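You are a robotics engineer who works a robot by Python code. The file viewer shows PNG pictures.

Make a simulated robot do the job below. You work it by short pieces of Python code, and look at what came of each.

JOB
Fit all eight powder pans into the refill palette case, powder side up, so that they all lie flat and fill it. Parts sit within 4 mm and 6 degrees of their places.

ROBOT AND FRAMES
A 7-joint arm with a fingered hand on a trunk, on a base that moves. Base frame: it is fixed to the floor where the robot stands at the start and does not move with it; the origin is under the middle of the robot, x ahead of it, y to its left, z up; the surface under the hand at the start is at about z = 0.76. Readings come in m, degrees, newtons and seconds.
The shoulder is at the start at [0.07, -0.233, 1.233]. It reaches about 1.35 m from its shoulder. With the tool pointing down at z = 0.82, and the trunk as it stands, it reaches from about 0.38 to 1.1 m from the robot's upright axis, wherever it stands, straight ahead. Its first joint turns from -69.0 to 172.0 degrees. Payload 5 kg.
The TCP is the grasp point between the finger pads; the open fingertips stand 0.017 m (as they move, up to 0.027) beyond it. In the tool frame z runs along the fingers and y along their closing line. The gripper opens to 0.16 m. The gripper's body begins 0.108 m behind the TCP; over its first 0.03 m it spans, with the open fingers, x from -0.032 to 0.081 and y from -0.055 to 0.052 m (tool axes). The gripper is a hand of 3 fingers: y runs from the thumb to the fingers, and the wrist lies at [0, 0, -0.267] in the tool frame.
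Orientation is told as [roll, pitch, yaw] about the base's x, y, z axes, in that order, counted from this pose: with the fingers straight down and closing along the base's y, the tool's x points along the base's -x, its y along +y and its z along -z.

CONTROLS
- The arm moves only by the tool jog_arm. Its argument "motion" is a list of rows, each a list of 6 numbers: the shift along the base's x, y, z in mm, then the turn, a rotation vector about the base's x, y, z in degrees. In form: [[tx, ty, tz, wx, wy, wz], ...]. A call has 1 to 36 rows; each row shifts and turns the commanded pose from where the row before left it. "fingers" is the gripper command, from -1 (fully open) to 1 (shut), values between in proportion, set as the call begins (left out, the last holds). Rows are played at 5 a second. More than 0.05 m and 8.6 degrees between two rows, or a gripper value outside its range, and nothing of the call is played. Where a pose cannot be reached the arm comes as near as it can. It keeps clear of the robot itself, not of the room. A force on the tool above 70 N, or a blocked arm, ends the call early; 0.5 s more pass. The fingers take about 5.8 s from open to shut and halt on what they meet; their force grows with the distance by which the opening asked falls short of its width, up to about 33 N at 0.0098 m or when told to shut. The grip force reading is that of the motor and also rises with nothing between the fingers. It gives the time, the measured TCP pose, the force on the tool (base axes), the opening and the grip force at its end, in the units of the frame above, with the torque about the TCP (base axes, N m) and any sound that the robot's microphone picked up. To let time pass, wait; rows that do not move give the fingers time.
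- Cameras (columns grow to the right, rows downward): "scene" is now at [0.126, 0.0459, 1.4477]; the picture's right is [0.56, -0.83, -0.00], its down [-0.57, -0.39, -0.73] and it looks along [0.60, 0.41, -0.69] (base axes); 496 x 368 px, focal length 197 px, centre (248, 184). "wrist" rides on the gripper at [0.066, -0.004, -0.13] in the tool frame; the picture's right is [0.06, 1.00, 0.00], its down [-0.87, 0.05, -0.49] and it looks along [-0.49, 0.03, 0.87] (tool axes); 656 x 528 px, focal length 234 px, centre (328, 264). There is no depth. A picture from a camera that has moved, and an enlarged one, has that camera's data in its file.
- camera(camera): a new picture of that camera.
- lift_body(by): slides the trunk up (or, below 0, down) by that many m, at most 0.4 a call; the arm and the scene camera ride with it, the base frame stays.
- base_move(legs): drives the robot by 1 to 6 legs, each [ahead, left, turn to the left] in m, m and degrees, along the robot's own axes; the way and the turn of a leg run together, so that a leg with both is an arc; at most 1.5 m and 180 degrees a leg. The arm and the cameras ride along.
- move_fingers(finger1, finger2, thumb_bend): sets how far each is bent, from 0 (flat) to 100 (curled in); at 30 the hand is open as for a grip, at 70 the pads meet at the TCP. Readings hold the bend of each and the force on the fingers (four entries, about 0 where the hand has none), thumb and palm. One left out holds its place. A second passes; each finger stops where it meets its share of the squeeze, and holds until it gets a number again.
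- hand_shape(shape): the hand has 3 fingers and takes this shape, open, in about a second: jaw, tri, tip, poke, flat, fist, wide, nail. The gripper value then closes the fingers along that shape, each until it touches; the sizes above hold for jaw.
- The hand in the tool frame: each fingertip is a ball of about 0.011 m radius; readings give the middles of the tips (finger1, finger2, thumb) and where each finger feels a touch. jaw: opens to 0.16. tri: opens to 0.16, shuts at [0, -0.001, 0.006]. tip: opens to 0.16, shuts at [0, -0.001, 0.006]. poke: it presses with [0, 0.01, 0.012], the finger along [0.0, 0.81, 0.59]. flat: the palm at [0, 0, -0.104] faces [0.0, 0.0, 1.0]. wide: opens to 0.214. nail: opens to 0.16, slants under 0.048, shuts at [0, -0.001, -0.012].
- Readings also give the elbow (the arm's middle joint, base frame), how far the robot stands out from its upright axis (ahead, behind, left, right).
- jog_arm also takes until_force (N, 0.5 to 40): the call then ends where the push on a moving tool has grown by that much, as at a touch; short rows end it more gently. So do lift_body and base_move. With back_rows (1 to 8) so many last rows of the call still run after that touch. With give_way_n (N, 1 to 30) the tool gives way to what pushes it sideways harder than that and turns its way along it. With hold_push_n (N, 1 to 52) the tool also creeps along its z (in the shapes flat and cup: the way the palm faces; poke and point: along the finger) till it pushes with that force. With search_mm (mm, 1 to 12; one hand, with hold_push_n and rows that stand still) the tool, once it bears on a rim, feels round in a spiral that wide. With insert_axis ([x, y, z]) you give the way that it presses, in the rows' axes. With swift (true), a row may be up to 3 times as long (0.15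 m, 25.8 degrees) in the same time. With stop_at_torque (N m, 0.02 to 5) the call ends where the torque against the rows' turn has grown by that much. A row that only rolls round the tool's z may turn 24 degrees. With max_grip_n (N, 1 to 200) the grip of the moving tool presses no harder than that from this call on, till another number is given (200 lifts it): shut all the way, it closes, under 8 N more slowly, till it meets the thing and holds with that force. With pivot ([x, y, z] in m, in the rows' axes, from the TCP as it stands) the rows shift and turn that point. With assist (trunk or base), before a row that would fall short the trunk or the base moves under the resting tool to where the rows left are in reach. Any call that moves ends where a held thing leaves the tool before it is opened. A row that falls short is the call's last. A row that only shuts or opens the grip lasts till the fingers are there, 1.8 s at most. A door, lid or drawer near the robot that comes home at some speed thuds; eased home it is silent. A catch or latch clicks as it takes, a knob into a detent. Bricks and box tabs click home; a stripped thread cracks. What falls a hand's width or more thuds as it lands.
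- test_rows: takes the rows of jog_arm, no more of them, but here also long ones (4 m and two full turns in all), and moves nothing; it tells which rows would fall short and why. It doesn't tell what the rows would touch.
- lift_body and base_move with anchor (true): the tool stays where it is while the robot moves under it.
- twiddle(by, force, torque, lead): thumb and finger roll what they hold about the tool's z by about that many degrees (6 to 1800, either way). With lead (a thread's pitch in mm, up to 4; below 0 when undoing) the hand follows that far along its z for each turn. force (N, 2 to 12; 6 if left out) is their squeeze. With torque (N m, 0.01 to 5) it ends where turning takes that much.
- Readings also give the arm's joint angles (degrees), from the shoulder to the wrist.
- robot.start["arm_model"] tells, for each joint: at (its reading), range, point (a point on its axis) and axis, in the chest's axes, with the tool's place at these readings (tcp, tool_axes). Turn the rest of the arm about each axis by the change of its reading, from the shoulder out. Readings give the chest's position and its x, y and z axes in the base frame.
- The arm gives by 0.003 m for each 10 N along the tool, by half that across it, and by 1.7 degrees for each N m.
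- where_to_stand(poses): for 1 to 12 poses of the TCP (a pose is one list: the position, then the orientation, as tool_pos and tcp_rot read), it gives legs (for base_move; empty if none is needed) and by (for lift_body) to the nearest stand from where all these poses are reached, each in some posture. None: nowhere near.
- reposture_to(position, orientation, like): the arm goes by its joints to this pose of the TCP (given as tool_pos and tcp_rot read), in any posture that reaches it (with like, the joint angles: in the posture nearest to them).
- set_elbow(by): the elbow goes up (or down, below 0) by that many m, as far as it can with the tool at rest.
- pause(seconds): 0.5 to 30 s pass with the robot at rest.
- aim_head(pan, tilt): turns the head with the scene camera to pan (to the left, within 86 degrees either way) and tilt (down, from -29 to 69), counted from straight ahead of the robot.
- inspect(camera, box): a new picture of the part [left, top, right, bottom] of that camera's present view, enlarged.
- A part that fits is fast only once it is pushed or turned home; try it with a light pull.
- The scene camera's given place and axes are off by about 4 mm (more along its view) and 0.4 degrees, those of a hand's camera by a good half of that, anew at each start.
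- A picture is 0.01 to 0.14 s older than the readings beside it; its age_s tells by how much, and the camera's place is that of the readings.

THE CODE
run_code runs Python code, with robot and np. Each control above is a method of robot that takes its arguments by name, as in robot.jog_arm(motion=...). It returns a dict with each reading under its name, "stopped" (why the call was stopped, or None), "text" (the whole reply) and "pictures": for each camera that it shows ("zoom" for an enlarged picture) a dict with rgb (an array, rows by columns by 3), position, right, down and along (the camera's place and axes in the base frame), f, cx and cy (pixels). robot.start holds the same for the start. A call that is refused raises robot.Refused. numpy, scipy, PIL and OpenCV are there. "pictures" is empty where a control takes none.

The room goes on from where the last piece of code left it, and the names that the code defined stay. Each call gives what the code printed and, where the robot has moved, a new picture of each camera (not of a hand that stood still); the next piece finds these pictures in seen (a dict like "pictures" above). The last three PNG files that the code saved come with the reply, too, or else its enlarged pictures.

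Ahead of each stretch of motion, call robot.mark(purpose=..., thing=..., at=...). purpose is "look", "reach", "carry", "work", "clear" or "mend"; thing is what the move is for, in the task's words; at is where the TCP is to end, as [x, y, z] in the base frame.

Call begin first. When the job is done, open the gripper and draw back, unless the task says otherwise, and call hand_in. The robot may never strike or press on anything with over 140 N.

Request:
begin()

```text
The code runs in /workdir/runs/start0.
clock: 0.0
tool_pos: [0.6528, 0.2407, 1.0321]
tcp_rot: [0.1, 0.2, 0.0]
force: [-0.3, 0.4, 1.0]
wrist_torque: [0.03, 0.03, 0.03]
width: 0.1598
finger_force: 0.1
shape: jaw
bend: [30.0, 30.0, 30.0]
finger forces: [0.0, 0.0, 0.1, 0.0, 0.1, 0.0]
fingertips: [[0.0153, 0.0899, 0.0074], [-0.0154, 0.0901, 0.007], [0.0002, -0.0915, 0.0046]]
joint angles: [110.1, -1.1, -94.9, 93.4, -83.6, 19.5, 94.7]
elbow: [0.5966, -0.1814, 1.4234]
trunk travel left (down, up): [-0.623, 0.317]
robot x, y, heading: [0.0005, -0.0003, 0.3]
stands out: [0.703, 0.28, 0.343, 0.305]
chest position: [0.0054, -0.0006, 1.2315]
chest axes: [[1.0, 0.0, -0.0048], [0.0, 1.0, 0.0008], [0.0048, -0.0008, 1.0]]
head pan, tilt: [34.3, 43.2]
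at 0 s; pictures: scene, wrist
```

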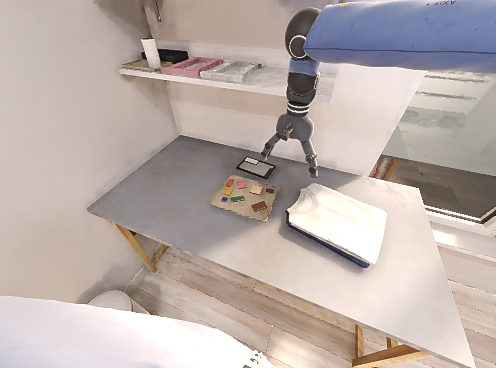

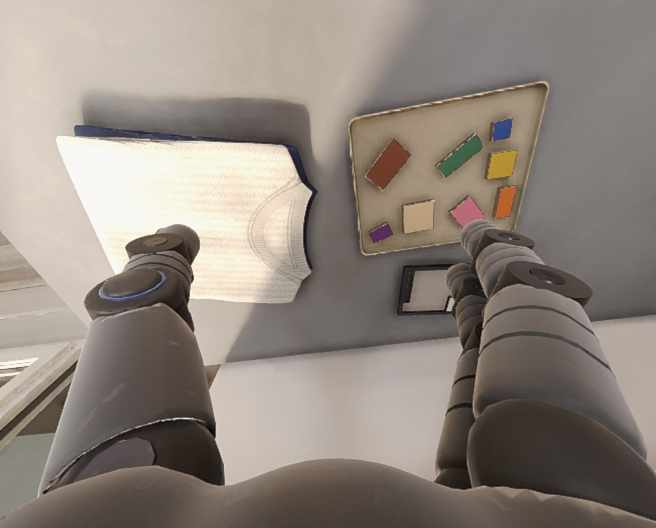

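```python
from PIL import Image
import json
def save(p,name):
    Image.fromarray(np.asarray(p['rgb']).astype('uint8')).save(name)
print(robot.start.keys())
for k,v in robot.start['pictures'].items():
    print(k,{a:b for a,b in v.items() if a!='rgb'})
print(robot.start['arm_model'])
z1=robot.inspect(camera='scene',box=[205,145,290,225])
print(z1['text'])
z1=z1['pictures']['zoom']; save(z1,'z1.png')
z2=robot.inspect(camera='wrist',box=[340,70,560,270])['pictures']['zoom']; save(z2,'z2.png')
z3=robot.inspect(camera='scene',box=[230,148,282,186])['pictures']['zoom']; save(z3,'z3.png')
for v in (z1,z2,z3): print(v['rgb'].shape,{a:b for a,b in v.items() if a!='rgb'})
```

```text
dict_keys(['stopped', 'text', 'clock', 'tool_pos', 'tcp_rot', 'force', 'wrist_torque', 'width', 'finger_force', 'shape', 'bend', 'finger forces', 'fingertips', 'joint angles', 'elbow', 'trunk travel left (down, up)', 'robot x, y, heading', 'stands out', 'chest position', 'chest axes', 'head pan, tilt', 'pictures', 'arm_model'])
scene {'position': array([0.126 , 0.0459, 1.4477]), 'right': array([ 0.5641, -0.8257, -0.0034]), 'down': array([-0.569 , -0.3858, -0.7263]), 'along': array([ 0.5984,  0.4116, -0.6874]), 'f': 196.7, 'cx': 248.0, 'cy': 184.0, 'age_s': 0.1}
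wrist {'position': array([0.5877, 0.2376, 1.1617]), 'right': array([-6.080e-02,  9.981e-01,  7.000e-04]), 'down': array([0.8693, 0.0527, 0.4914]), 'along': array([ 0.4905,  0.0305, -0.8709]), 'f': 233.5, 'cx': 328.0, 'cy': 264.0, 'age_s': 0.13}
{'at': [110.08, -1.09, -94.85, 93.39, -83.57, 19.51, 94.72], 'range': [[-66.0, 170.0], [-23.0, 147.0], [-147.0, 147.0], [2.0, 144.0], [-84.0, 84.0], [-115.0, 115.0], [-172.0, 172.0]], 'point': [[0.0641, -0.1443, 0.001], [0.0641, -0.2322, 0.001], [0.2221, -0.229, 0.0596], [0.591, -0.1839, 0.193], [0.6078, 0.2404, 0.1605], [0.6399, 0.2429, 0.072], [0.6404, 0.2429, 0.017]], 'axis': [[0.0, -1.0, 0.0008], [0.3478, -0.0008, -0.9376], [0.9374, 0.0192, 0.3477], [-0.348, 0.0853, 0.9336], [0.9365, 0.0781, 0.3419], [-0.0824, 0.9966, -0.0018], [0.0086, -0.0011, -1.0]], 'slides': [False, False, False, False, False, False, False], 'tcp': [0.6422, 0.2426, -0.1947], 'tool_axes': [[-1.0, -0.0001, -0.0086], [-0.0001, 1.0, -0.0011], [0.0086, -0.0011, -1.0]]}
4.60 times; it has an f, cx and cy of its own
(368, 496, 3) {'position': array([0.126 , 0.0459, 1.4477]), 'right': array([ 0.5641, -0.8257, -0.0034]), 'down': array([-0.569 , -0.3858, -0.7263]), 'along': array([ 0.5984,  0.4116, -0.6874]), 'f': 904.8, 'cx': 250.3, 'cy': 179.4, 'age_s': 0.1}
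(528, 656, 3) {'position': array([0.5877, 0.2376, 1.1617]), 'right': array([-6.080e-02,  9.981e-01,  7.000e-04]), 'down': array([0.8693, 0.0527, 0.4914]), 'along': array([ 0.4905,  0.0305, -0.8709]), 'f': 616.5, 'cx': 5.9, 'cy': 512.2, 'age_s': 0.13}
(368, 496, 3) {'position': array([0.126 , 0.0459, 1.4477]), 'right': array([ 0.5641, -0.8257, -0.0034]), 'down': array([-0.569 , -0.3858, -0.7263]), 'along': array([ 0.5984,  0.4116, -0.6874]), 'f': 1876.3, 'cx': 171.7, 'cy': 346.2, 'age_s': 0.1}
at 0 s; pictures: z1.png, z2.png, z3.png
```

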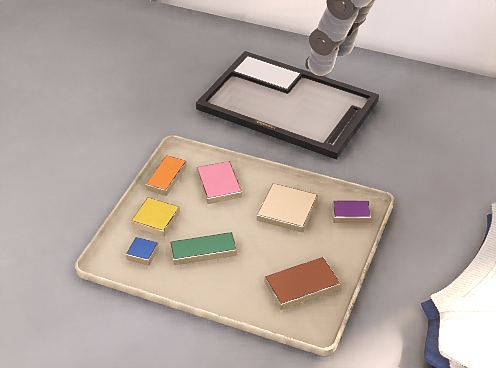

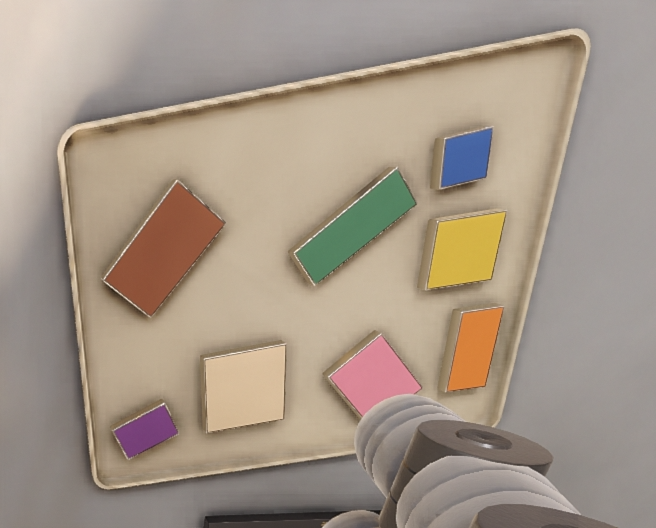

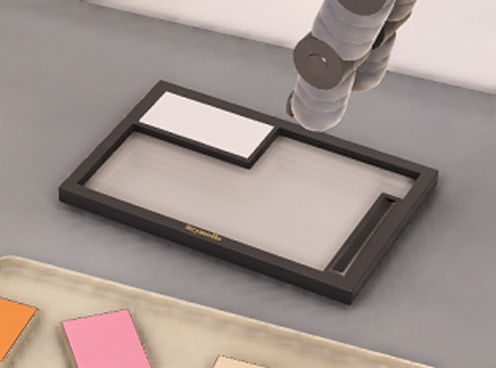

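```python
import cv2
def insp(cam,box):
    return robot.inspect(camera=cam,box=box)['pictures']['zoom']
def ray(p,u,v):
    d=p['along']+p['right']*(u-p['cx'])/p['f']+p['down']*(v-p['cy'])/p['f']
    return np.array(p['position']),d/np.linalg.norm(d)
def onz(p,u,v,z):
    o,d=ray(p,u,v); return o+d*(z-o[2])/d[2]
def proj(p,X):
    X=np.asarray(X,float)-p['position']
    M=np.linalg.inv(np.stack([p['right'],p['down'],p['along']],1))
    c=X@M.T
    return np.stack([p['cx']+p['f']*c[...,0]/c[...,2],p['cy']+p['f']*c[...,1]/c[...,2]],-1)
def ortho(p,x0,x1,y0,y1,z,res=0.0003):
    # picture: up = +x, left=+y
    xs=np.arange(x1,x0,-res); ys=np.arange(y1,y0,-res)
    X,Y=np.meshgrid(xs,ys,indexing='ij')
    uv=proj(p,np.stack([X,Y,np.full_like(X,z)],-1)).astype('float32')
    return cv2.remap(np.asarray(p['rgb']).astype('uint8'),uv[...,0]-0.5,uv[...,1]-0.5,cv2.INTER_CUBIC)
def tri(obs):
    A=np.zeros((3,3));b=np.zeros(3)
    for p,u,v in obs:
        o,d=ray(p,u,v);M=np.eye(3)-np.outer(d,d);A+=M;b+=M@o
    X=np.linalg.solve(A,b)
    return X,[np.linalg.norm(np.cross(X-ray(p,u,v)[0],ray(p,u,v)[1])) for p,u,v in obs]
# brown corners
for a,b in [((265,277),(225,222)),((324,258),(151,317)),((341,284),(104,281)),((281,305),(178,180)),((171,241),(416,203)),((233,232),(314,285)),((273,183),(284,419)),((317,193),(208,432))]:
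    print(tri([(z1,*a),(z2,*b)]))
S1=insp('scene',[214,140,297,201]); save(S1,'a.png')
S2=insp('scene',[205,167,288,228]); save(S2,'b.png')
W1=insp('wrist',[380,245,489,333]); save(W1,'c.png')
```

```text
(array([0.60927825, 0.36356424, 0.77014288]), [np.float64(0.0020352073842427494), np.float64(0.002035207384242698)])
(array([0.66580436, 0.33084372, 0.76603475]), [np.float64(0.002675160450423802), np.float64(0.002675160450423662)])
(array([0.64650192, 0.29929747, 0.76528387]), [np.float64(0.00209465238571378), np.float64(0.0020946523857135945)])
(array([0.58999551, 0.33265496, 0.76824364]), [np.float64(0.0022184019560868417), np.float64(0.002218401956086871)])
(array([0.59261747, 0.46636004, 0.77509416]), [np.float64(0.002119433057041589), np.float64(0.0021194330570415347)])
(array([0.63948038, 0.42333039, 0.77288679]), [np.float64(0.0025178145671019103), np.float64(0.002517814567101658)])
(array([0.72468352, 0.43025181, 0.77117588]), [np.float64(0.0024739538959889047), np.float64(0.0024739538959889945)])
(array([0.73709856, 0.38187902, 0.77169901]), [np.float64(0.002041641541458213), np.float64(0.00204164154145814)])
at 0 s; pictures: a.png, b.png, c.png
```

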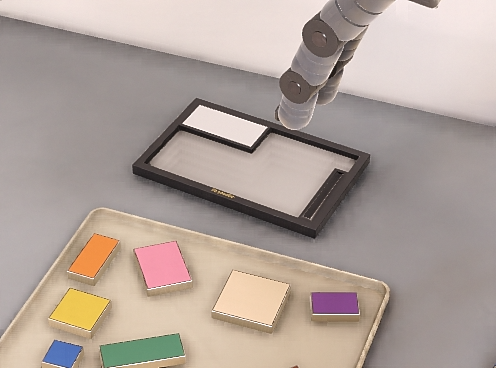

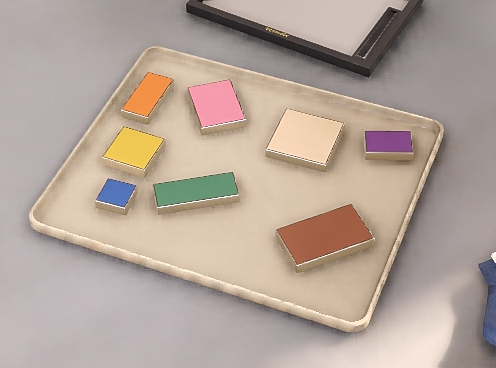

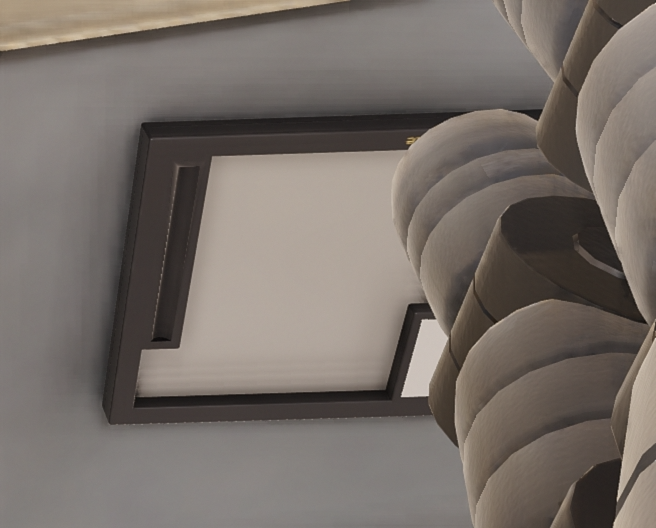

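```python
def grid(img,x1,y1,res,step=0.01):
    img=img.copy()
    h,w=img.shape[:2]
    x=np.floor(x1/step)*step
    while (x1-x)/res<h:
        r=int(round((x1-x)/res)); cv2.line(img,(0,r),(8,r),(255,0,0),1)
        if round(x/step)%2==0: cv2.putText(img,'%.2f'%x,(10,r+4),0,0.35,(255,0,0),1)
        x-=step
    y=np.floor(y1/step)*step
    while (y1-y)/res<w:
        c=int(round((y1-y)/res)); cv2.line(img,(c,0),(c,8),(255,0,0),1)
        if round(y/step)%2==0: cv2.putText(img,'%.2f'%y,(c-12,20),0,0.35,(255,0,0),1)
        y-=step
    return img
Image.fromarray(grid(ortho(S1,0.80,1.0,0.36,0.62,0.772,0.00025),1.0,0.62,0.00025)).save('a.png')
Image.fromarray(grid(ortho(S2,0.52,0.80,0.27,0.60,0.772,0.0003),0.8,0.6,0.0003)).save('b.png')
Image.fromarray(grid(ortho(z2,0.52,0.80,0.27,0.60,0.772,0.0003),0.8,0.6,0.0003)).save('c.png')
```

```text
at 0 s; pictures: a.png, b.png, c.png
```

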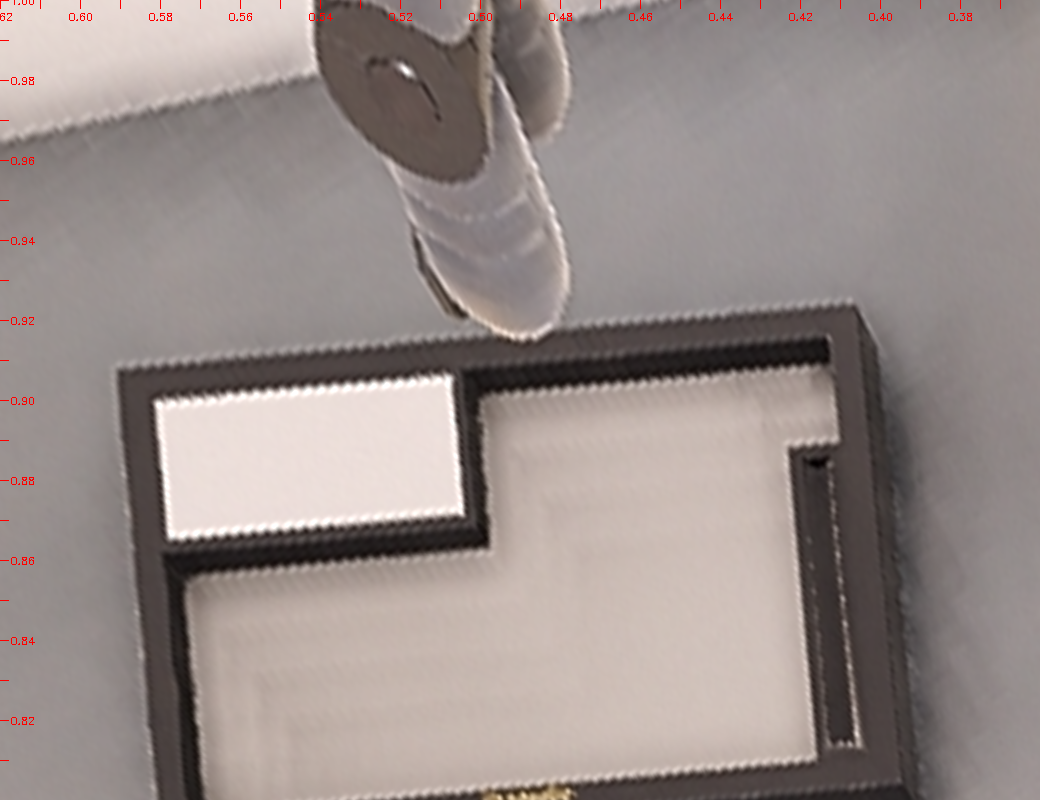

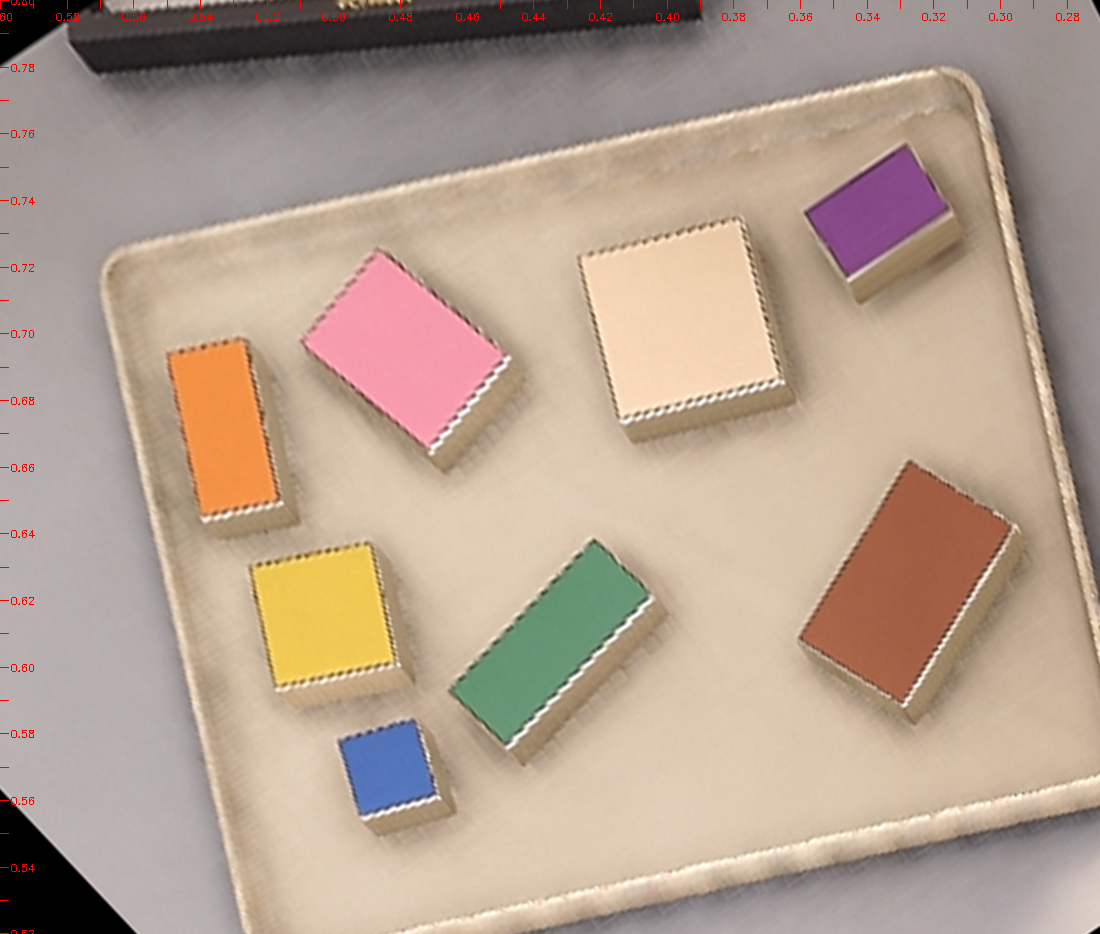

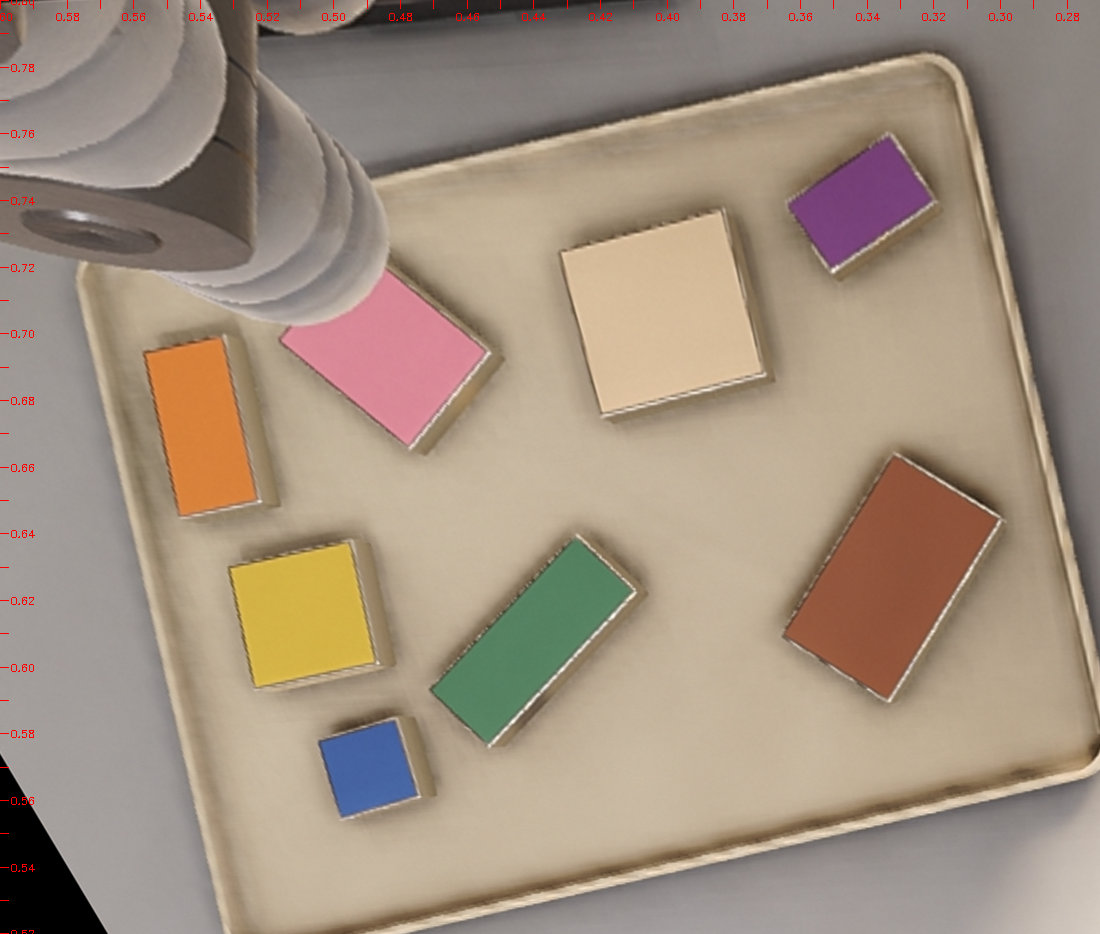

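```python
dims={'orange':(2,4),'pink':(3,4),'beige':(4,4),'purple':(2,3),'yellow':(3,3),'blue':(2,2),'green':(2,5),'brown':(3,5)}
G=np.zeros((8,13),int); G[5:8,0:6]=1; G[0:6,12]=1
sols=[]
def rec(G,left,cur):
    e=np.argwhere(G==0)
    if len(e)==0: sols.append(dict(cur)); return
    r,c=e[0]
    for n in left:
        for h,w in {dims[n],dims[n][::-1]}:
            if r+h<=8 and c+w<=13 and not G[r:r+h,c:c+w].any():
                G[r:r+h,c:c+w]=1; cur[n]=(r,c,h,w); rec(G,[m for m in left if m!=n],cur); del cur[n]; G[r:r+h,c:c+w]=0
rec(G.copy(),list(dims),{})
print(len(sols))
ch={'orange':'O','pink':'P','beige':'E','purple':'U','yellow':'Y','blue':'B','green':'G','brown':'R'}
for s in sols:
    A=np.full((8,13),'#')
    for n,(r,c,h,w) in s.items(): A[r:r+h,c:c+w]=ch[n]
    print('\n'.join(''.join(x) for x in A[::-1])); print()
sc=robot.start['pictures']['scene']
for uv in [(87,209),(470,367),(181,135),(418,187)]: print('table',onz(sc,*uv,0.76))
for uv in [(153,272),(130,293),(360,365),(150,312)]: print('floor',onz(sc,*uv,0))
for uv in [(110,291),(130,300)]: print('bin',onz(sc,*uv,0.3))
for z in (1.1,1.2,1.3):
  for uv in [(120,70),(285,90)]: print('shelf',onz(sc,*uv,z))
print(robot.where_to_stand(poses=[[0.86,0.55,0.78,0,0,5],[0.9,0.42,0.78,0,0,95],[0.57,0.48,0.78,0,0,10],[0.62,0.33,0.78,0,0,-30]])['text'])
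save(insp('scene',[0,180,248,368]),'a.png'); save(insp('scene',[100,0,348,184]),'b.png')
```

```text
1
######PPPOOOO
######PPPOOOO
######PPPUUU#
RRRYYYPPPUUU#
RRRYYYBBEEEE#
RRRYYYBBEEEE#
RRRGGGGGEEEE#
RRRGGGGGEEEE#

table [0.18297101 0.96504815 0.76      ]
table [ 0.48102398 -0.39643357  0.76      ]
table [0.87179415 1.1196218  0.76      ]
table [ 1.18218605 -0.25598294  0.76      ]
floor [0.22826799 0.95945797 0.        ]
floor [0.05239267 0.96834687 0.        ]
floor [ 5.48273562e-01 -3.95081529e-01  2.22044605e-16]
floor [0.05986544 0.76069908 0.        ]
bin [0.01242995 0.87580424 0.3       ]
bin [0.04813265 0.7460714  0.3       ]
shelf [0.86427951 1.58868059 1.1       ]
shelf [1.12175216 0.49527257 1.1       ]
shelf [0.65194718 1.14497033 1.2       ]
shelf [0.8353696 0.3660311 1.2      ]
shelf [0.43961485 0.70126006 1.3       ]
shelf [0.54898704 0.23678964 1.3       ]
legs: [[0.225, 0.15, 0.0]]
by: 0.0
at 0 s; pictures: scene, wrist, a.png, b.png
```

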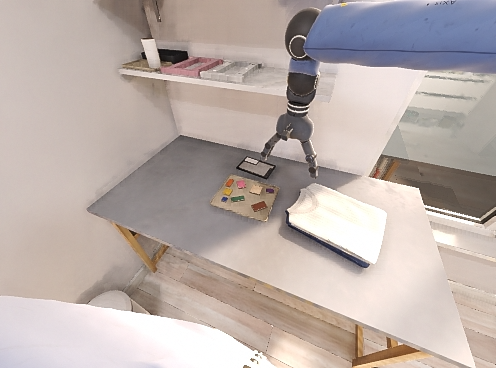

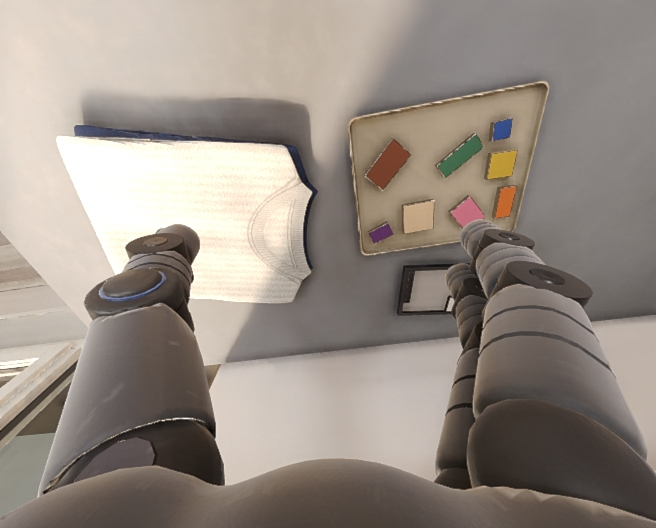

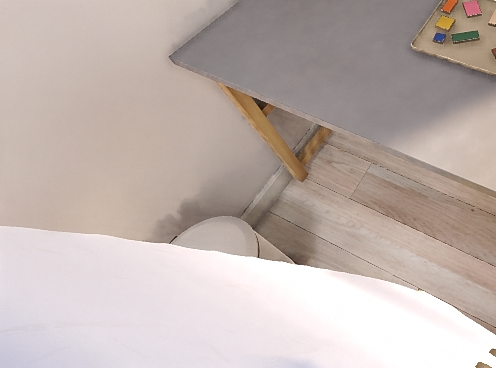

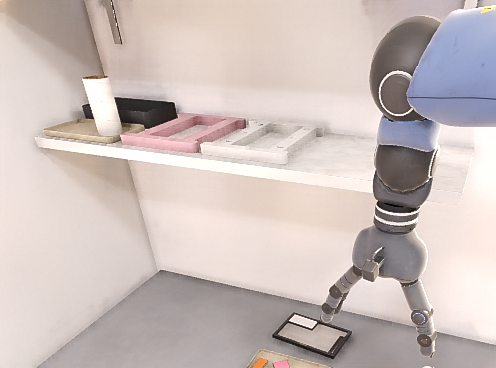

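```python
sol=sols[0]
Za=insp('scene',[265,45,365,120]); save(Za,'a.png')
Zb=insp('scene',[105,20,205,95]); save(Zb,'b.png')
Zc=insp('scene',[300,40,496,230]); save(Zc,'c.png')
```

```text
at 0 s; pictures: a.png, b.png, c.png
```

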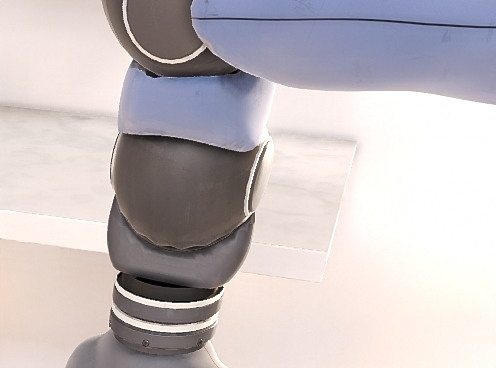

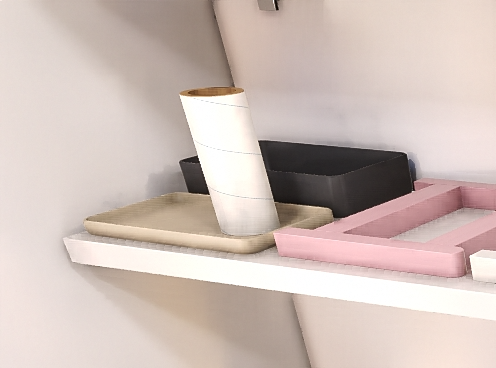

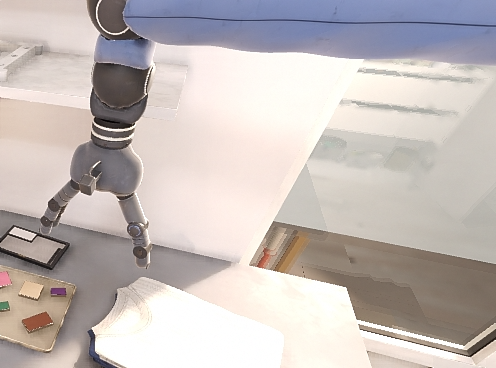

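```python
A_=np.array([0.8718,1.1196]);B_=np.array([1.1822,-0.256])
t_=(B_-A_)/np.linalg.norm(B_-A_); nw=np.array([-t_[1],t_[0]]); print(nw,np.degrees(np.arctan2(nw[1],nw[0])),nw@A_, 'front',nw@np.array([0.183,0.965]))
for gap in (0,0.02,0.05):
    o,d=ray(Za,357,142); s=(nw@A_+gap-nw@o[:2])/(nw@d[:2]); X=o+s*d
    fr=onz(Za,328,254,X[2]); fl=onz(Zb,63,237,X[2])
    o,d=ray(Za,321,282); s=(nw@fr[:2]-nw@o[:2])/(nw@d[:2])
    print(gap,X,fr,fl,nw@fr[:2],nw@fl[:2],'under',(o+s*d)[2])
print('case',nw@np.array([0.9,0.49]),nw@np.array([0.9,0.43]),nw@np.array([0.83,0.56]))
from scipy.spatial.transform import Rotation as Rot
AM=robot.start['arm_model']
def fk(q,chest,cax):
    R=np.eye(3);t=np.zeros(3);pts=[]
    for i in range(7):
        p=np.array(AM['point'][i]);a=np.array(AM['axis'][i]);a=a/np.linalg.norm(a)
        pts.append(R@p+t)
        Ri=Rot.from_rotvec(a*np.radians(q[i]-AM['at'][i])).as_matrix()
        t=R@(p-Ri@p)+t;R=R@Ri
    pts.append(R@np.array(AM['tcp'])+t)
    C=np.array(cax).T
    return np.array(pts)@C.T+chest, C@R@np.array(AM['tool_axes']).T
st=robot.start
print(fk(st['joint angles'],np.array(st['chest position']),st['chest axes']))
```

```text
[0.97547441 0.22011287] 12.7156621871115 1.0968569552950296 front 0.3909207320178499
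0 [1.06820271 0.24920191 1.22061684] [0.80059138 0.19018615 1.22061684] [0.61745559 1.09095648 1.22061684] 0.8228188265934663 0.8424456817403838 under 1.2029212519625199
0.02 [1.08775365 0.25342048 1.21590481] [0.81458932 0.19318012 1.21590481] [0.62765341 1.11264166 1.21590481] 0.8371324680336304 0.8571665852513266 under 1.1978420327466974
0.05 [1.11708005 0.25974832 1.20883677] [0.83558623 0.19767108 1.20883677] [0.64295015 1.14516943 1.20883677] 0.8586029301938763 0.8792479405177408 under 1.1902232039229643
case 0.9857822738377687 0.9725755019334698 0.9329069656186884
(array([[ 0.0695048 , -0.1449008 ,  1.23207688],
       [ 0.06950482, -0.2328008 ,  1.23200656],
       [ 0.22776538, -0.22961827,  1.28990578],
       [ 0.59726366, -0.18455932,  1.42166665],
       [ 0.61390737,  0.23973667,  1.38903271],
       [ 0.64561766,  0.24217592,  1.30038946],
       [ 0.64588477,  0.242142  ,  1.24538719],
       [ 0.64678834,  0.24171141,  1.03367918]]), array([[-1.00003893e+00, -3.04739665e-04,  4.36546976e-03],
       [-2.98940486e-04,  9.99999410e-01, -1.71680937e-03],
       [-4.36506497e-03, -1.71723548e-03, -1.00003842e+00]]))
at 0 s; pictures: none, as the robot has not moved
```

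```python
P0={'orange':(0.672,0.539),'pink':(0.696,0.485),'beige':(0.706,0.401),'purple':(0.739,0.341),'yellow':(0.615,0.509),'blue':(0.570,0.489),'green':(0.608,0.440),'brown':(0.627,0.332)}
w0=robot.start['pictures']['wrist']
def zoom_at(cam,p,X,k=6):
    W,H=(656,528) if cam=='wrist' else (496,368)
    u,v=proj(p,X); w,h=W/k,H/k
    u=np.clip(u,w/2,W-w/2); v=np.clip(v,h/2,H-h/2)
    return insp(cam,[float(u-w/2),float(v-h/2),float(u+w/2),float(v+h/2)])
Z0={n:zoom_at('wrist',w0,[*P0[n],0.772]) for n in P0}
ims=[ortho(Z0[n],P0[n][0]-.045,P0[n][0]+.045,P0[n][1]-.045,P0[n][1]+.045,0.772,0.0002)[:450,:450] for n in P0]
Image.fromarray(np.vstack([np.hstack(ims[:4]),np.hstack(ims[4:])])).save('a.png')
save(Z0['yellow'],'b.png')
f=insp('scene',[250,135,333,196]); Image.fromarray(f['rgb']).resize((1240,920),Image.LANCZOS).save('c.png')
r=robot.test_rows(motion=[[0,100,-150,0,0,0]]); print(r)
```

```text
{'stopped': None, 'text': 'every row is in reach\nfingertips at the last pose, as now bent (base frame): [[0.636, 0.432, 0.875], [0.666, 0.432, 0.875], [0.651, 0.25, 0.877]]', 'every row is in reach': '', 'fingertips at the last pose, as now bent (base frame)': [[0.636, 0.432, 0.875], [0.666, 0.432, 0.875], [0.651, 0.25, 0.877]], 'pictures': {}}
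at 0 s; pictures: scene, wrist, a.png, b.png, c.png
```

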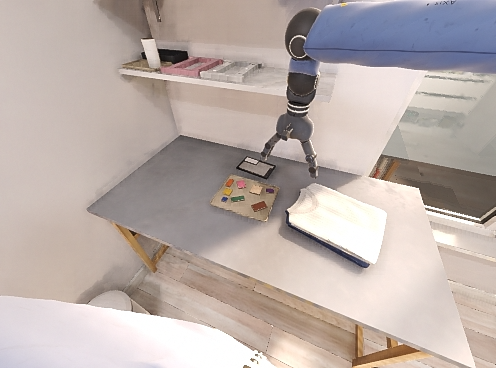

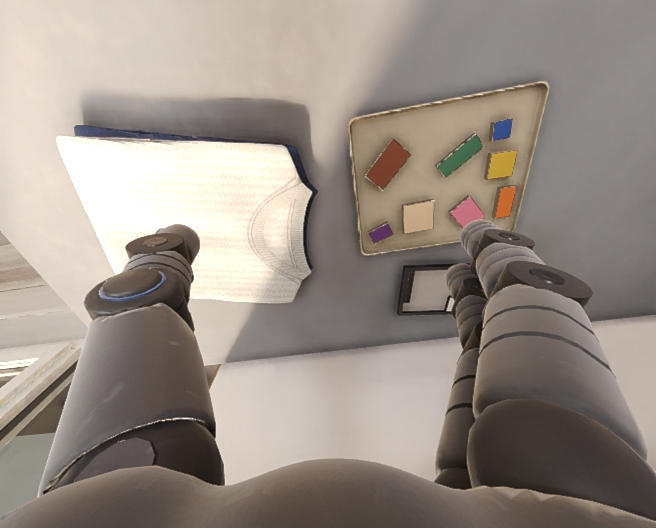

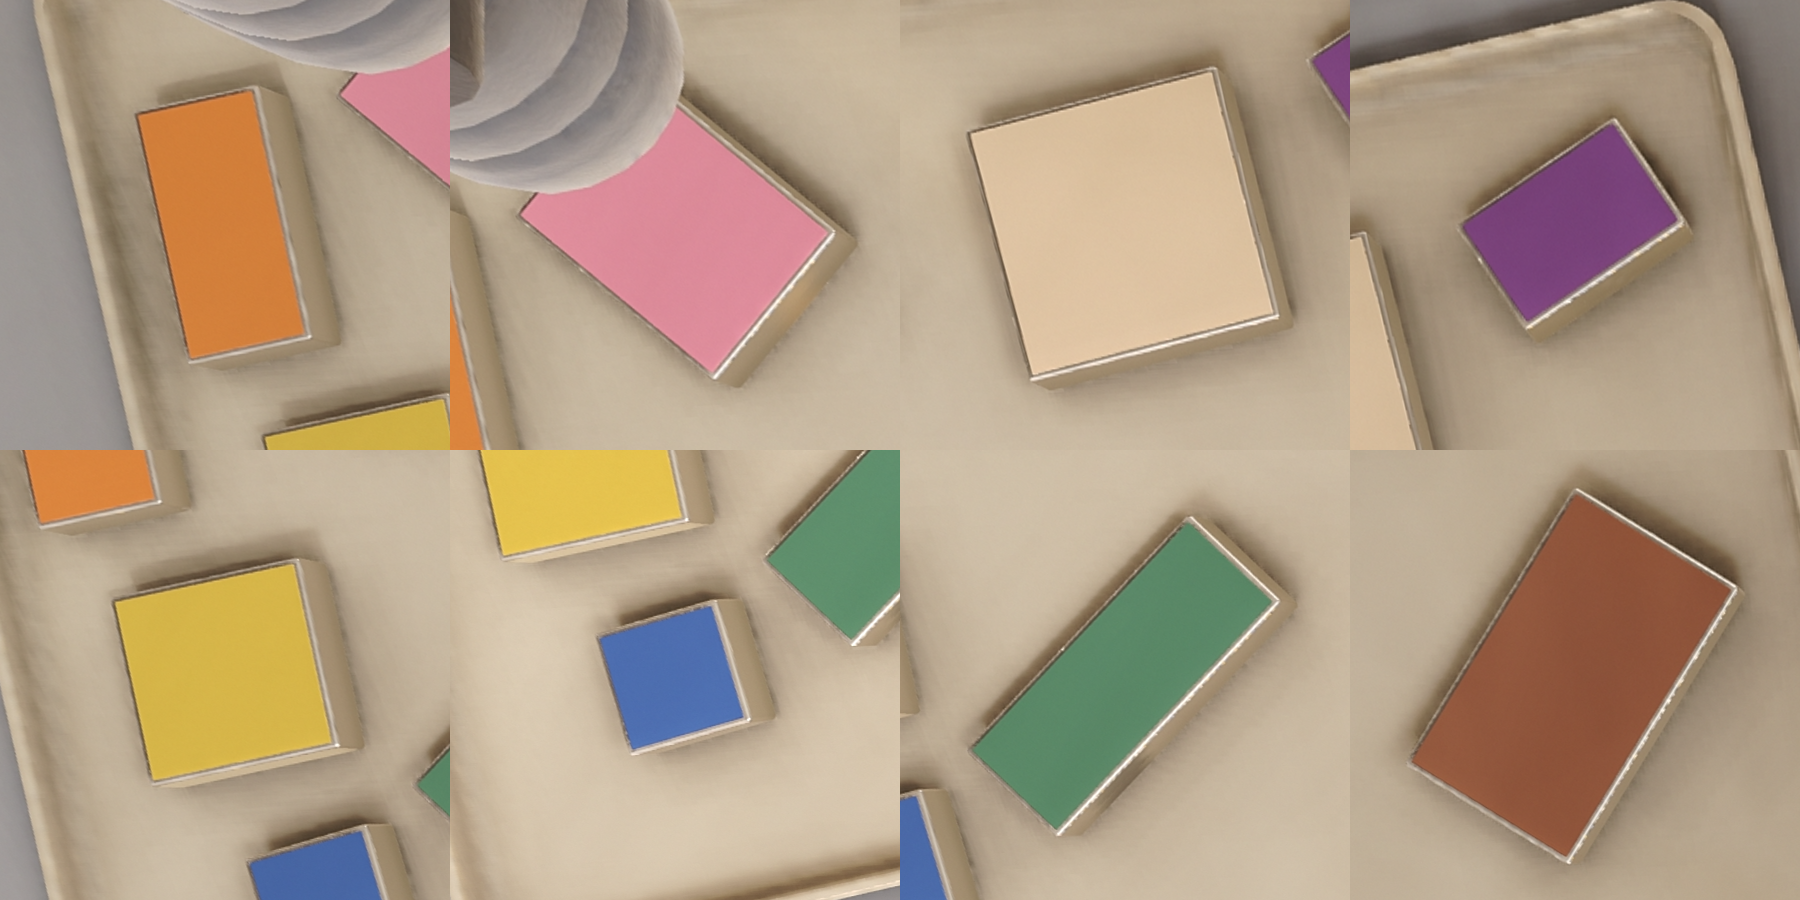

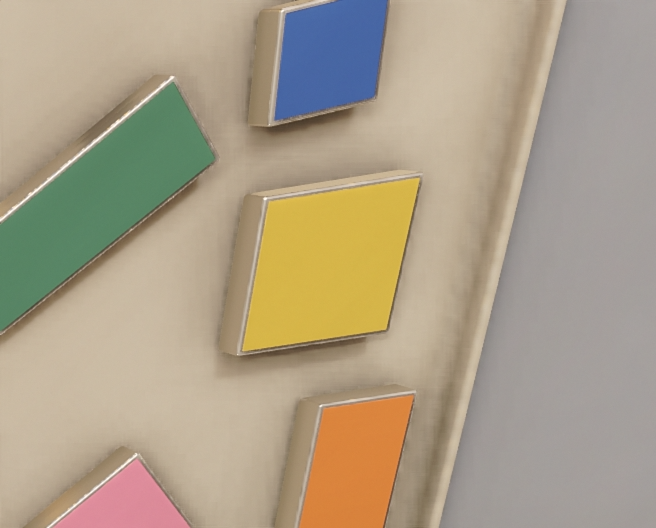

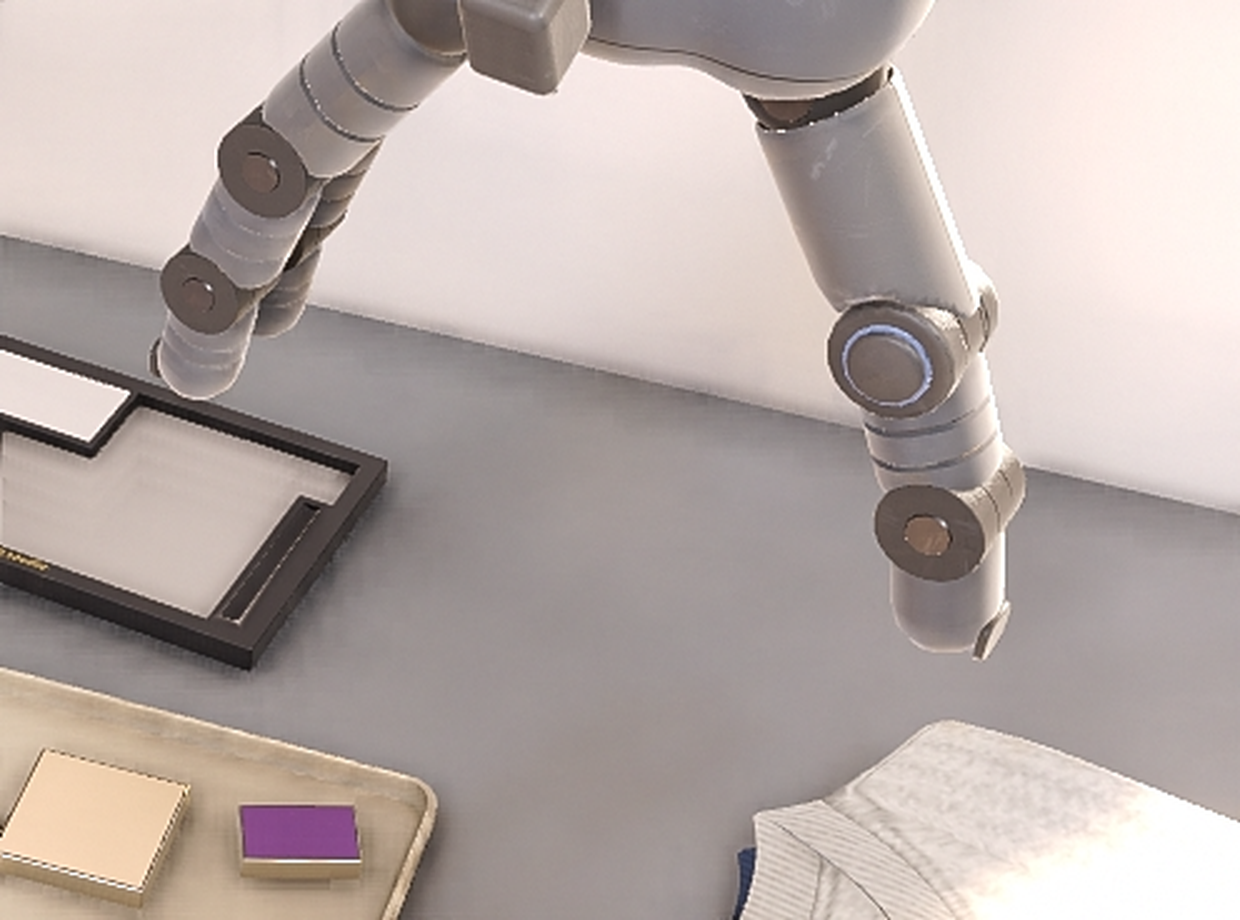

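```python
from scipy.optimize import least_squares
from scipy.ndimage import map_coordinates
U=0.013
def samp(p,X):
    uv=proj(p,X)-0.5
    im=np.asarray(p['rgb']).astype(float)
    out=np.stack([map_coordinates(im[...,k],[uv[...,1],uv[...,0]],order=1,cval=np.nan) for k in range(3)],-1)
    return out
def chroma(c): return c/ (c.sum(-1,keepdims=True)+1e-6)
def seg_rect(p,c,z,half=0.05,res=0.0001,thr=22):
    im=ortho(p,c[0]-half,c[0]+half,c[1]-half,c[1]+half,z,res)
    lab=cv2.cvtColor(im,cv2.COLOR_RGB2LAB).astype(float)
    h=im.shape[0]//2; ref=np.median(lab[h-30:h+30,h-30:h+30].reshape(-1,3),0)
    d=np.sqrt((((lab-ref)*[0.8,1.3,1.3])**2).sum(-1))
    m=cv2.morphologyEx((d<thr).astype('uint8'),cv2.MORPH_OPEN,np.ones((9,9),'uint8'))
    n,l=cv2.connectedComponents(m); m=(l==l[h,h]).astype('uint8')
    ct=max(cv2.findContours(m,cv2.RETR_EXTERNAL,cv2.CHAIN_APPROX_NONE)[0],key=len)[:,0].astype(float)
    pts=np.stack([c[0]+half-ct[:,1]*res,c[1]+half-ct[:,0]*res],1)
    (cx,cy),(w,hh),a=cv2.minAreaRect((pts*1000).astype('float32'))
    def r(v):
        ca,sa=np.cos(np.radians(v[2])),np.sin(np.radians(v[2])); q=pts*1000-v[:2]
        return np.maximum(np.abs(q@[ca,sa])-v[3]/2,np.abs(q@[-sa,ca])-v[4]/2)
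    v=least_squares(r,[cx,cy,a,w,hh],loss='cauchy',f_scale=0.15).x
    if v[3]<v[4]: v=np.array([v[0],v[1],v[2]+90,v[4],v[3]])
    v[2]=(v[2]+90)%180-90
    return v
np.set_printoptions(precision=4,suppress=True,linewidth=150)
PAN={}
for n in P0:
    PAN[n]=seg_rect(Z0[n],P0[n],0.772,thr=14 if n=='beige' else 22); print(n,PAN[n].round(2),seg_rect(S2,np.array(P0[n])-[0.001,0.006],0.772,thr=14 if n=='beige' else 22).round(2))
R0=np.array([[-1,0,0],[0,1,0],[0,0,-1.]])
def Rtool(rpy): return Rot.from_euler('xyz',rpy,degrees=True).as_matrix()@R0
lo,hi=np.array(AM['range']).T
def ik(pos,rpy,chest,cax,q0,q5=None):
    Rt=Rtool(rpy)
    def r(q):
        P,R=fk(q,chest,cax)
        e=[(P[-1]-pos)*100,Rot.from_matrix(R@Rt.T).as_rotvec()*30,(q-q0)*1e-4]
        if q5 is not None: e.append([(q[4]-q5)*0.01])
        return np.concatenate(e)
    s=least_squares(r,np.clip(q0,lo+1,hi-1),bounds=(lo,hi))
    return s.x,np.abs(s.fun[:6]).max()
def chest_of(x,y,h,z):
    return np.array([x,y,z]),Rot.from_euler('z',h,degrees=True).as_matrix().T
for stand in [(0.03,0.2,12.7,1.23),(0.03,0.2,12.7,1.45),(0.03,0.2,12.7,1.05)]:
  print(stand)
  for tgt in [(0.89,0.47,0.785),(0.57,0.49,0.785)]:
    for q5 in (-80,-50,-20,0):
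        c,ca=chest_of(*stand)
        q,e=ik(np.array(tgt),[0,0,5],c,ca,np.array([50,0,q5,70,q5,-60*(1+q5/90),50.]),q5)
        P,_=fk(q,c,ca)
        print(q.round(0),round(e,3),' n,z: elbow',round(nw@P[3,:2],3),P[3,2].round(3),'j5',round(nw@P[4,:2],3),P[4,2].round(3))
```

```text
orange [672.19 539.89  12.2   49.4   23.  ] [671.95 533.27  12.    48.03  22.26]
pink [696.3  485.19  50.49  49.66  36.44] [695.44 479.11  50.2   48.64  35.72]
beige [706.42 401.72 -75.55  49.51  49.5 ] [704.88 396.06  14.16  48.04  47.64]
purple [739.53 342.11 -55.92  36.16  22.99] [736.74 336.93 -56.01  35.24  21.79]
yellow [615.65 509.44 -77.9   36.22  36.2 ] [615.74 503.29 -78.35  35.39  35.08]
blue [569.54 489.77  16.19  22.98  22.97] [569.89 483.86 -73.99  22.19  21.87]
green [607.9  440.65 -43.44  62.95  23.17] [607.5  435.1  -43.71  61.61  22.23]
brown [627.05 332.88 -31.65  62.93  36.49] [625.55 328.53 -31.91  62.21  35.81]
(0.03, 0.2, 12.7, 1.23)
[  89.    5. -101.   62.  -80.    4.   64.] 0.0  n,z: elbow 0.7 1.216 j5 0.965 1.146
[ 105.   -2. -136.   69.  -50.   29.   83.] 0.0  n,z: elbow 0.685 1.353 j5 0.927 1.134
[  41.  -14.  -15.   74.   -1. -115.  -62.] 0.838  n,z: elbow 0.52 0.844 j5 0.892 1.002
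[  41.  -14.  -15.   74.    0. -115.  -62.] 0.837  n,z: elbow 0.52 0.844 j5 0.892 1.002
[  89.    6. -100.  105.  -80.   -3.  107.] 0.0  n,z: elbow 0.7 1.221 j5 0.669 1.146
[ 110.   -3. -125.  108.  -50.    9.  115.] 0.0  n,z: elbow 0.669 1.407 j5 0.649 1.145
[  12.   -9.  -36.  114.   -0. -115.  -45.] 5.737  n,z: elbow 0.284 0.699 j5 0.565 0.939
[  12.   -9.  -36.  114.    0. -115.  -45.] 5.737  n,z: elbow 0.284 0.699 j5 0.565 0.939
(0.03, 0.2, 12.7, 1.45)
[ 64.  -0. -71.  39. -80. -31.  40.] 0.0  n,z: elbow 0.647 1.215 j5 0.997 1.133
[  85.   -5. -134.   53.  -50.   21.   75.] 0.0  n,z: elbow 0.691 1.381 j5 0.941 1.14
[ 36. -12. -12.  59. -20. -97. -45.] 0.0  n,z: elbow 0.49 1.031 j5 0.897 1.041
[ 35. -12. -16.  60.  -0. -97. -62.] 0.0  n,z: elbow 0.484 1.027 j5 0.884 1.04
[ 66.   6. -97.  90. -80. -24.  91.] 0.0  n,z: elbow 0.65 1.221 j5 0.701 1.138
[  89.   -4. -130.   95.  -50.   -4.  106.] 0.0  n,z: elbow 0.695 1.42 j5 0.67 1.146
[   7.  -12.  -28.   97.  -20. -110.  -33.] 0.0  n,z: elbow 0.242 0.915 j5 0.606 1.019
[  10.   -8.  -36.   97.   -0. -110.  -45.] 0.0  n,z: elbow 0.264 0.911 j5 0.593 1.02
(0.03, 0.2, 12.7, 1.05)
[ 106.    5. -109.   66.  -80.   22.   68.] 0.0  n,z: elbow 0.682 1.193 j5 0.941 1.139
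[ 119.   -2. -137.   73.  -50.   41.   85.] 0.0  n,z: elbow 0.639 1.303 j5 0.911 1.123
[  47.  -15.  -13.   79.   -0. -115.  -62.] 5.901  n,z: elbow 0.559 0.713 j5 0.893 0.947
[  47.  -15.  -13.   79.    0. -115.  -62.] 5.901  n,z: elbow 0.559 0.713 j5 0.893 0.947
[106.   7. -97. 109. -80.  14. 110.] 0.0  n,z: elbow 0.678 1.206 j5 0.642 1.143
[ 126.    0. -120.  111.  -50.   24.  117.] 0.0  n,z: elbow 0.6 1.371 j5 0.628 1.138
[  16.  -12.  -35.  123.   -0. -115.  -45.] 11.511  n,z: elbow 0.323 0.538 j5 0.547 0.859
[  16.  -12.  -35.  123.    0. -115.  -45.] 11.511  n,z: elbow 0.323 0.538 j5 0.547 0.859
at 0 s; pictures: none, as the robot has not moved
```

```python
def show(r,keys=('clock','tool_pos','tcp_rot','force','width','finger_force','finger forces','fingertips','joint angles','elbow','chest position')):
    global last
    last=r
    print('stopped:',r['stopped'],'|',' | '.join(f"{k} {r.get(k)}" for k in keys))
robot.mark(purpose='reach',thing='brown powder pan',at=[0.653,0.241,1.032])
r=robot.lift_body(by=0.26,anchor=True); show(r)
if r['stopped'] is None:
    r=robot.base_move(legs=[[0.027,0.25,12.4]],anchor=True); show(r); print(r['text'])
```

```text
stopped: None | clock 4.3 | tool_pos [0.6526, 0.2411, 1.0319] | tcp_rot [0.2, 0.2, 0.0] | force [0.5, -0.8, -0.5] | width 0.1598 | finger_force 0.0 | finger forces [0.0, 0.1, 0.0, 0.1, 0.0, 0.1] | fingertips [[0.0153, 0.0899, 0.0074], [-0.0154, 0.0901, 0.007], [0.0002, -0.0915, 0.0046]] | joint angles [94.1, -3.2, -107.0, 91.6, -72.6, 3.5, 94.8] | elbow [0.6255, -0.166, 1.5194] | chest position [0.008, -0.0018, 1.4896]
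stopped: None | clock 9.7 | tool_pos [0.653, 0.2393, 1.0308] | tcp_rot [0.4, 0.2, 0.2] | force [1.0, -0.5, 0.2] | width 0.1599 | finger_force 0.0 | finger forces [0.0, 0.0, 0.0, 0.0, 0.0, 0.1] | fingertips [[0.0156, 0.091, 0.0057], [-0.0147, 0.0898, 0.0055], [0.0002, -0.0915, 0.0046]] | joint angles [96.3, 36.5, -112.3, 118.4, -71.1, -4.3, 92.4] | elbow [0.6401, -0.1607, 1.5329] | chest position [0.0087, 0.2467, 1.4967]
clock: 9.7
tool_pos: [0.653, 0.2393, 1.0308]
tcp_rot: [0.4, 0.2, 0.2]
force: [1.0, -0.5, 0.2]
wrist_torque: [0.02, 0.03, 0.02]
width: 0.1599
finger_force: 0.0
shape: jaw
bend: [30.0, 30.0, 30.0]
finger forces: [0.0, 0.0, 0.0, 0.0, 0.0, 0.1]
fingertips: [[0.0156, 0.091, 0.0057], [-0.0147, 0.0898, 0.0055], [0.0002, -0.0915, 0.0046]]
joint angles: [96.3, 36.5, -112.3, 118.4, -71.1, -4.3, 92.4]
elbow: [0.6401, -0.1607, 1.5329]
trunk travel left (down, up): [-0.887, 0.053]
robot x, y, heading: [0.0009, 0.2519, 12.0]
stands out: [0.703, 0.28, 0.28, 0.636]
chest position: [0.0087, 0.2467, 1.4967]
chest axes: [[0.9772, 0.2124, -0.0045], [-0.2124, 0.9772, 0.0033], [0.0051, -0.0023, 1.0]]
head pan, tilt: [34.3, 43.2]
at 10 s; pictures: scene, wrist
```

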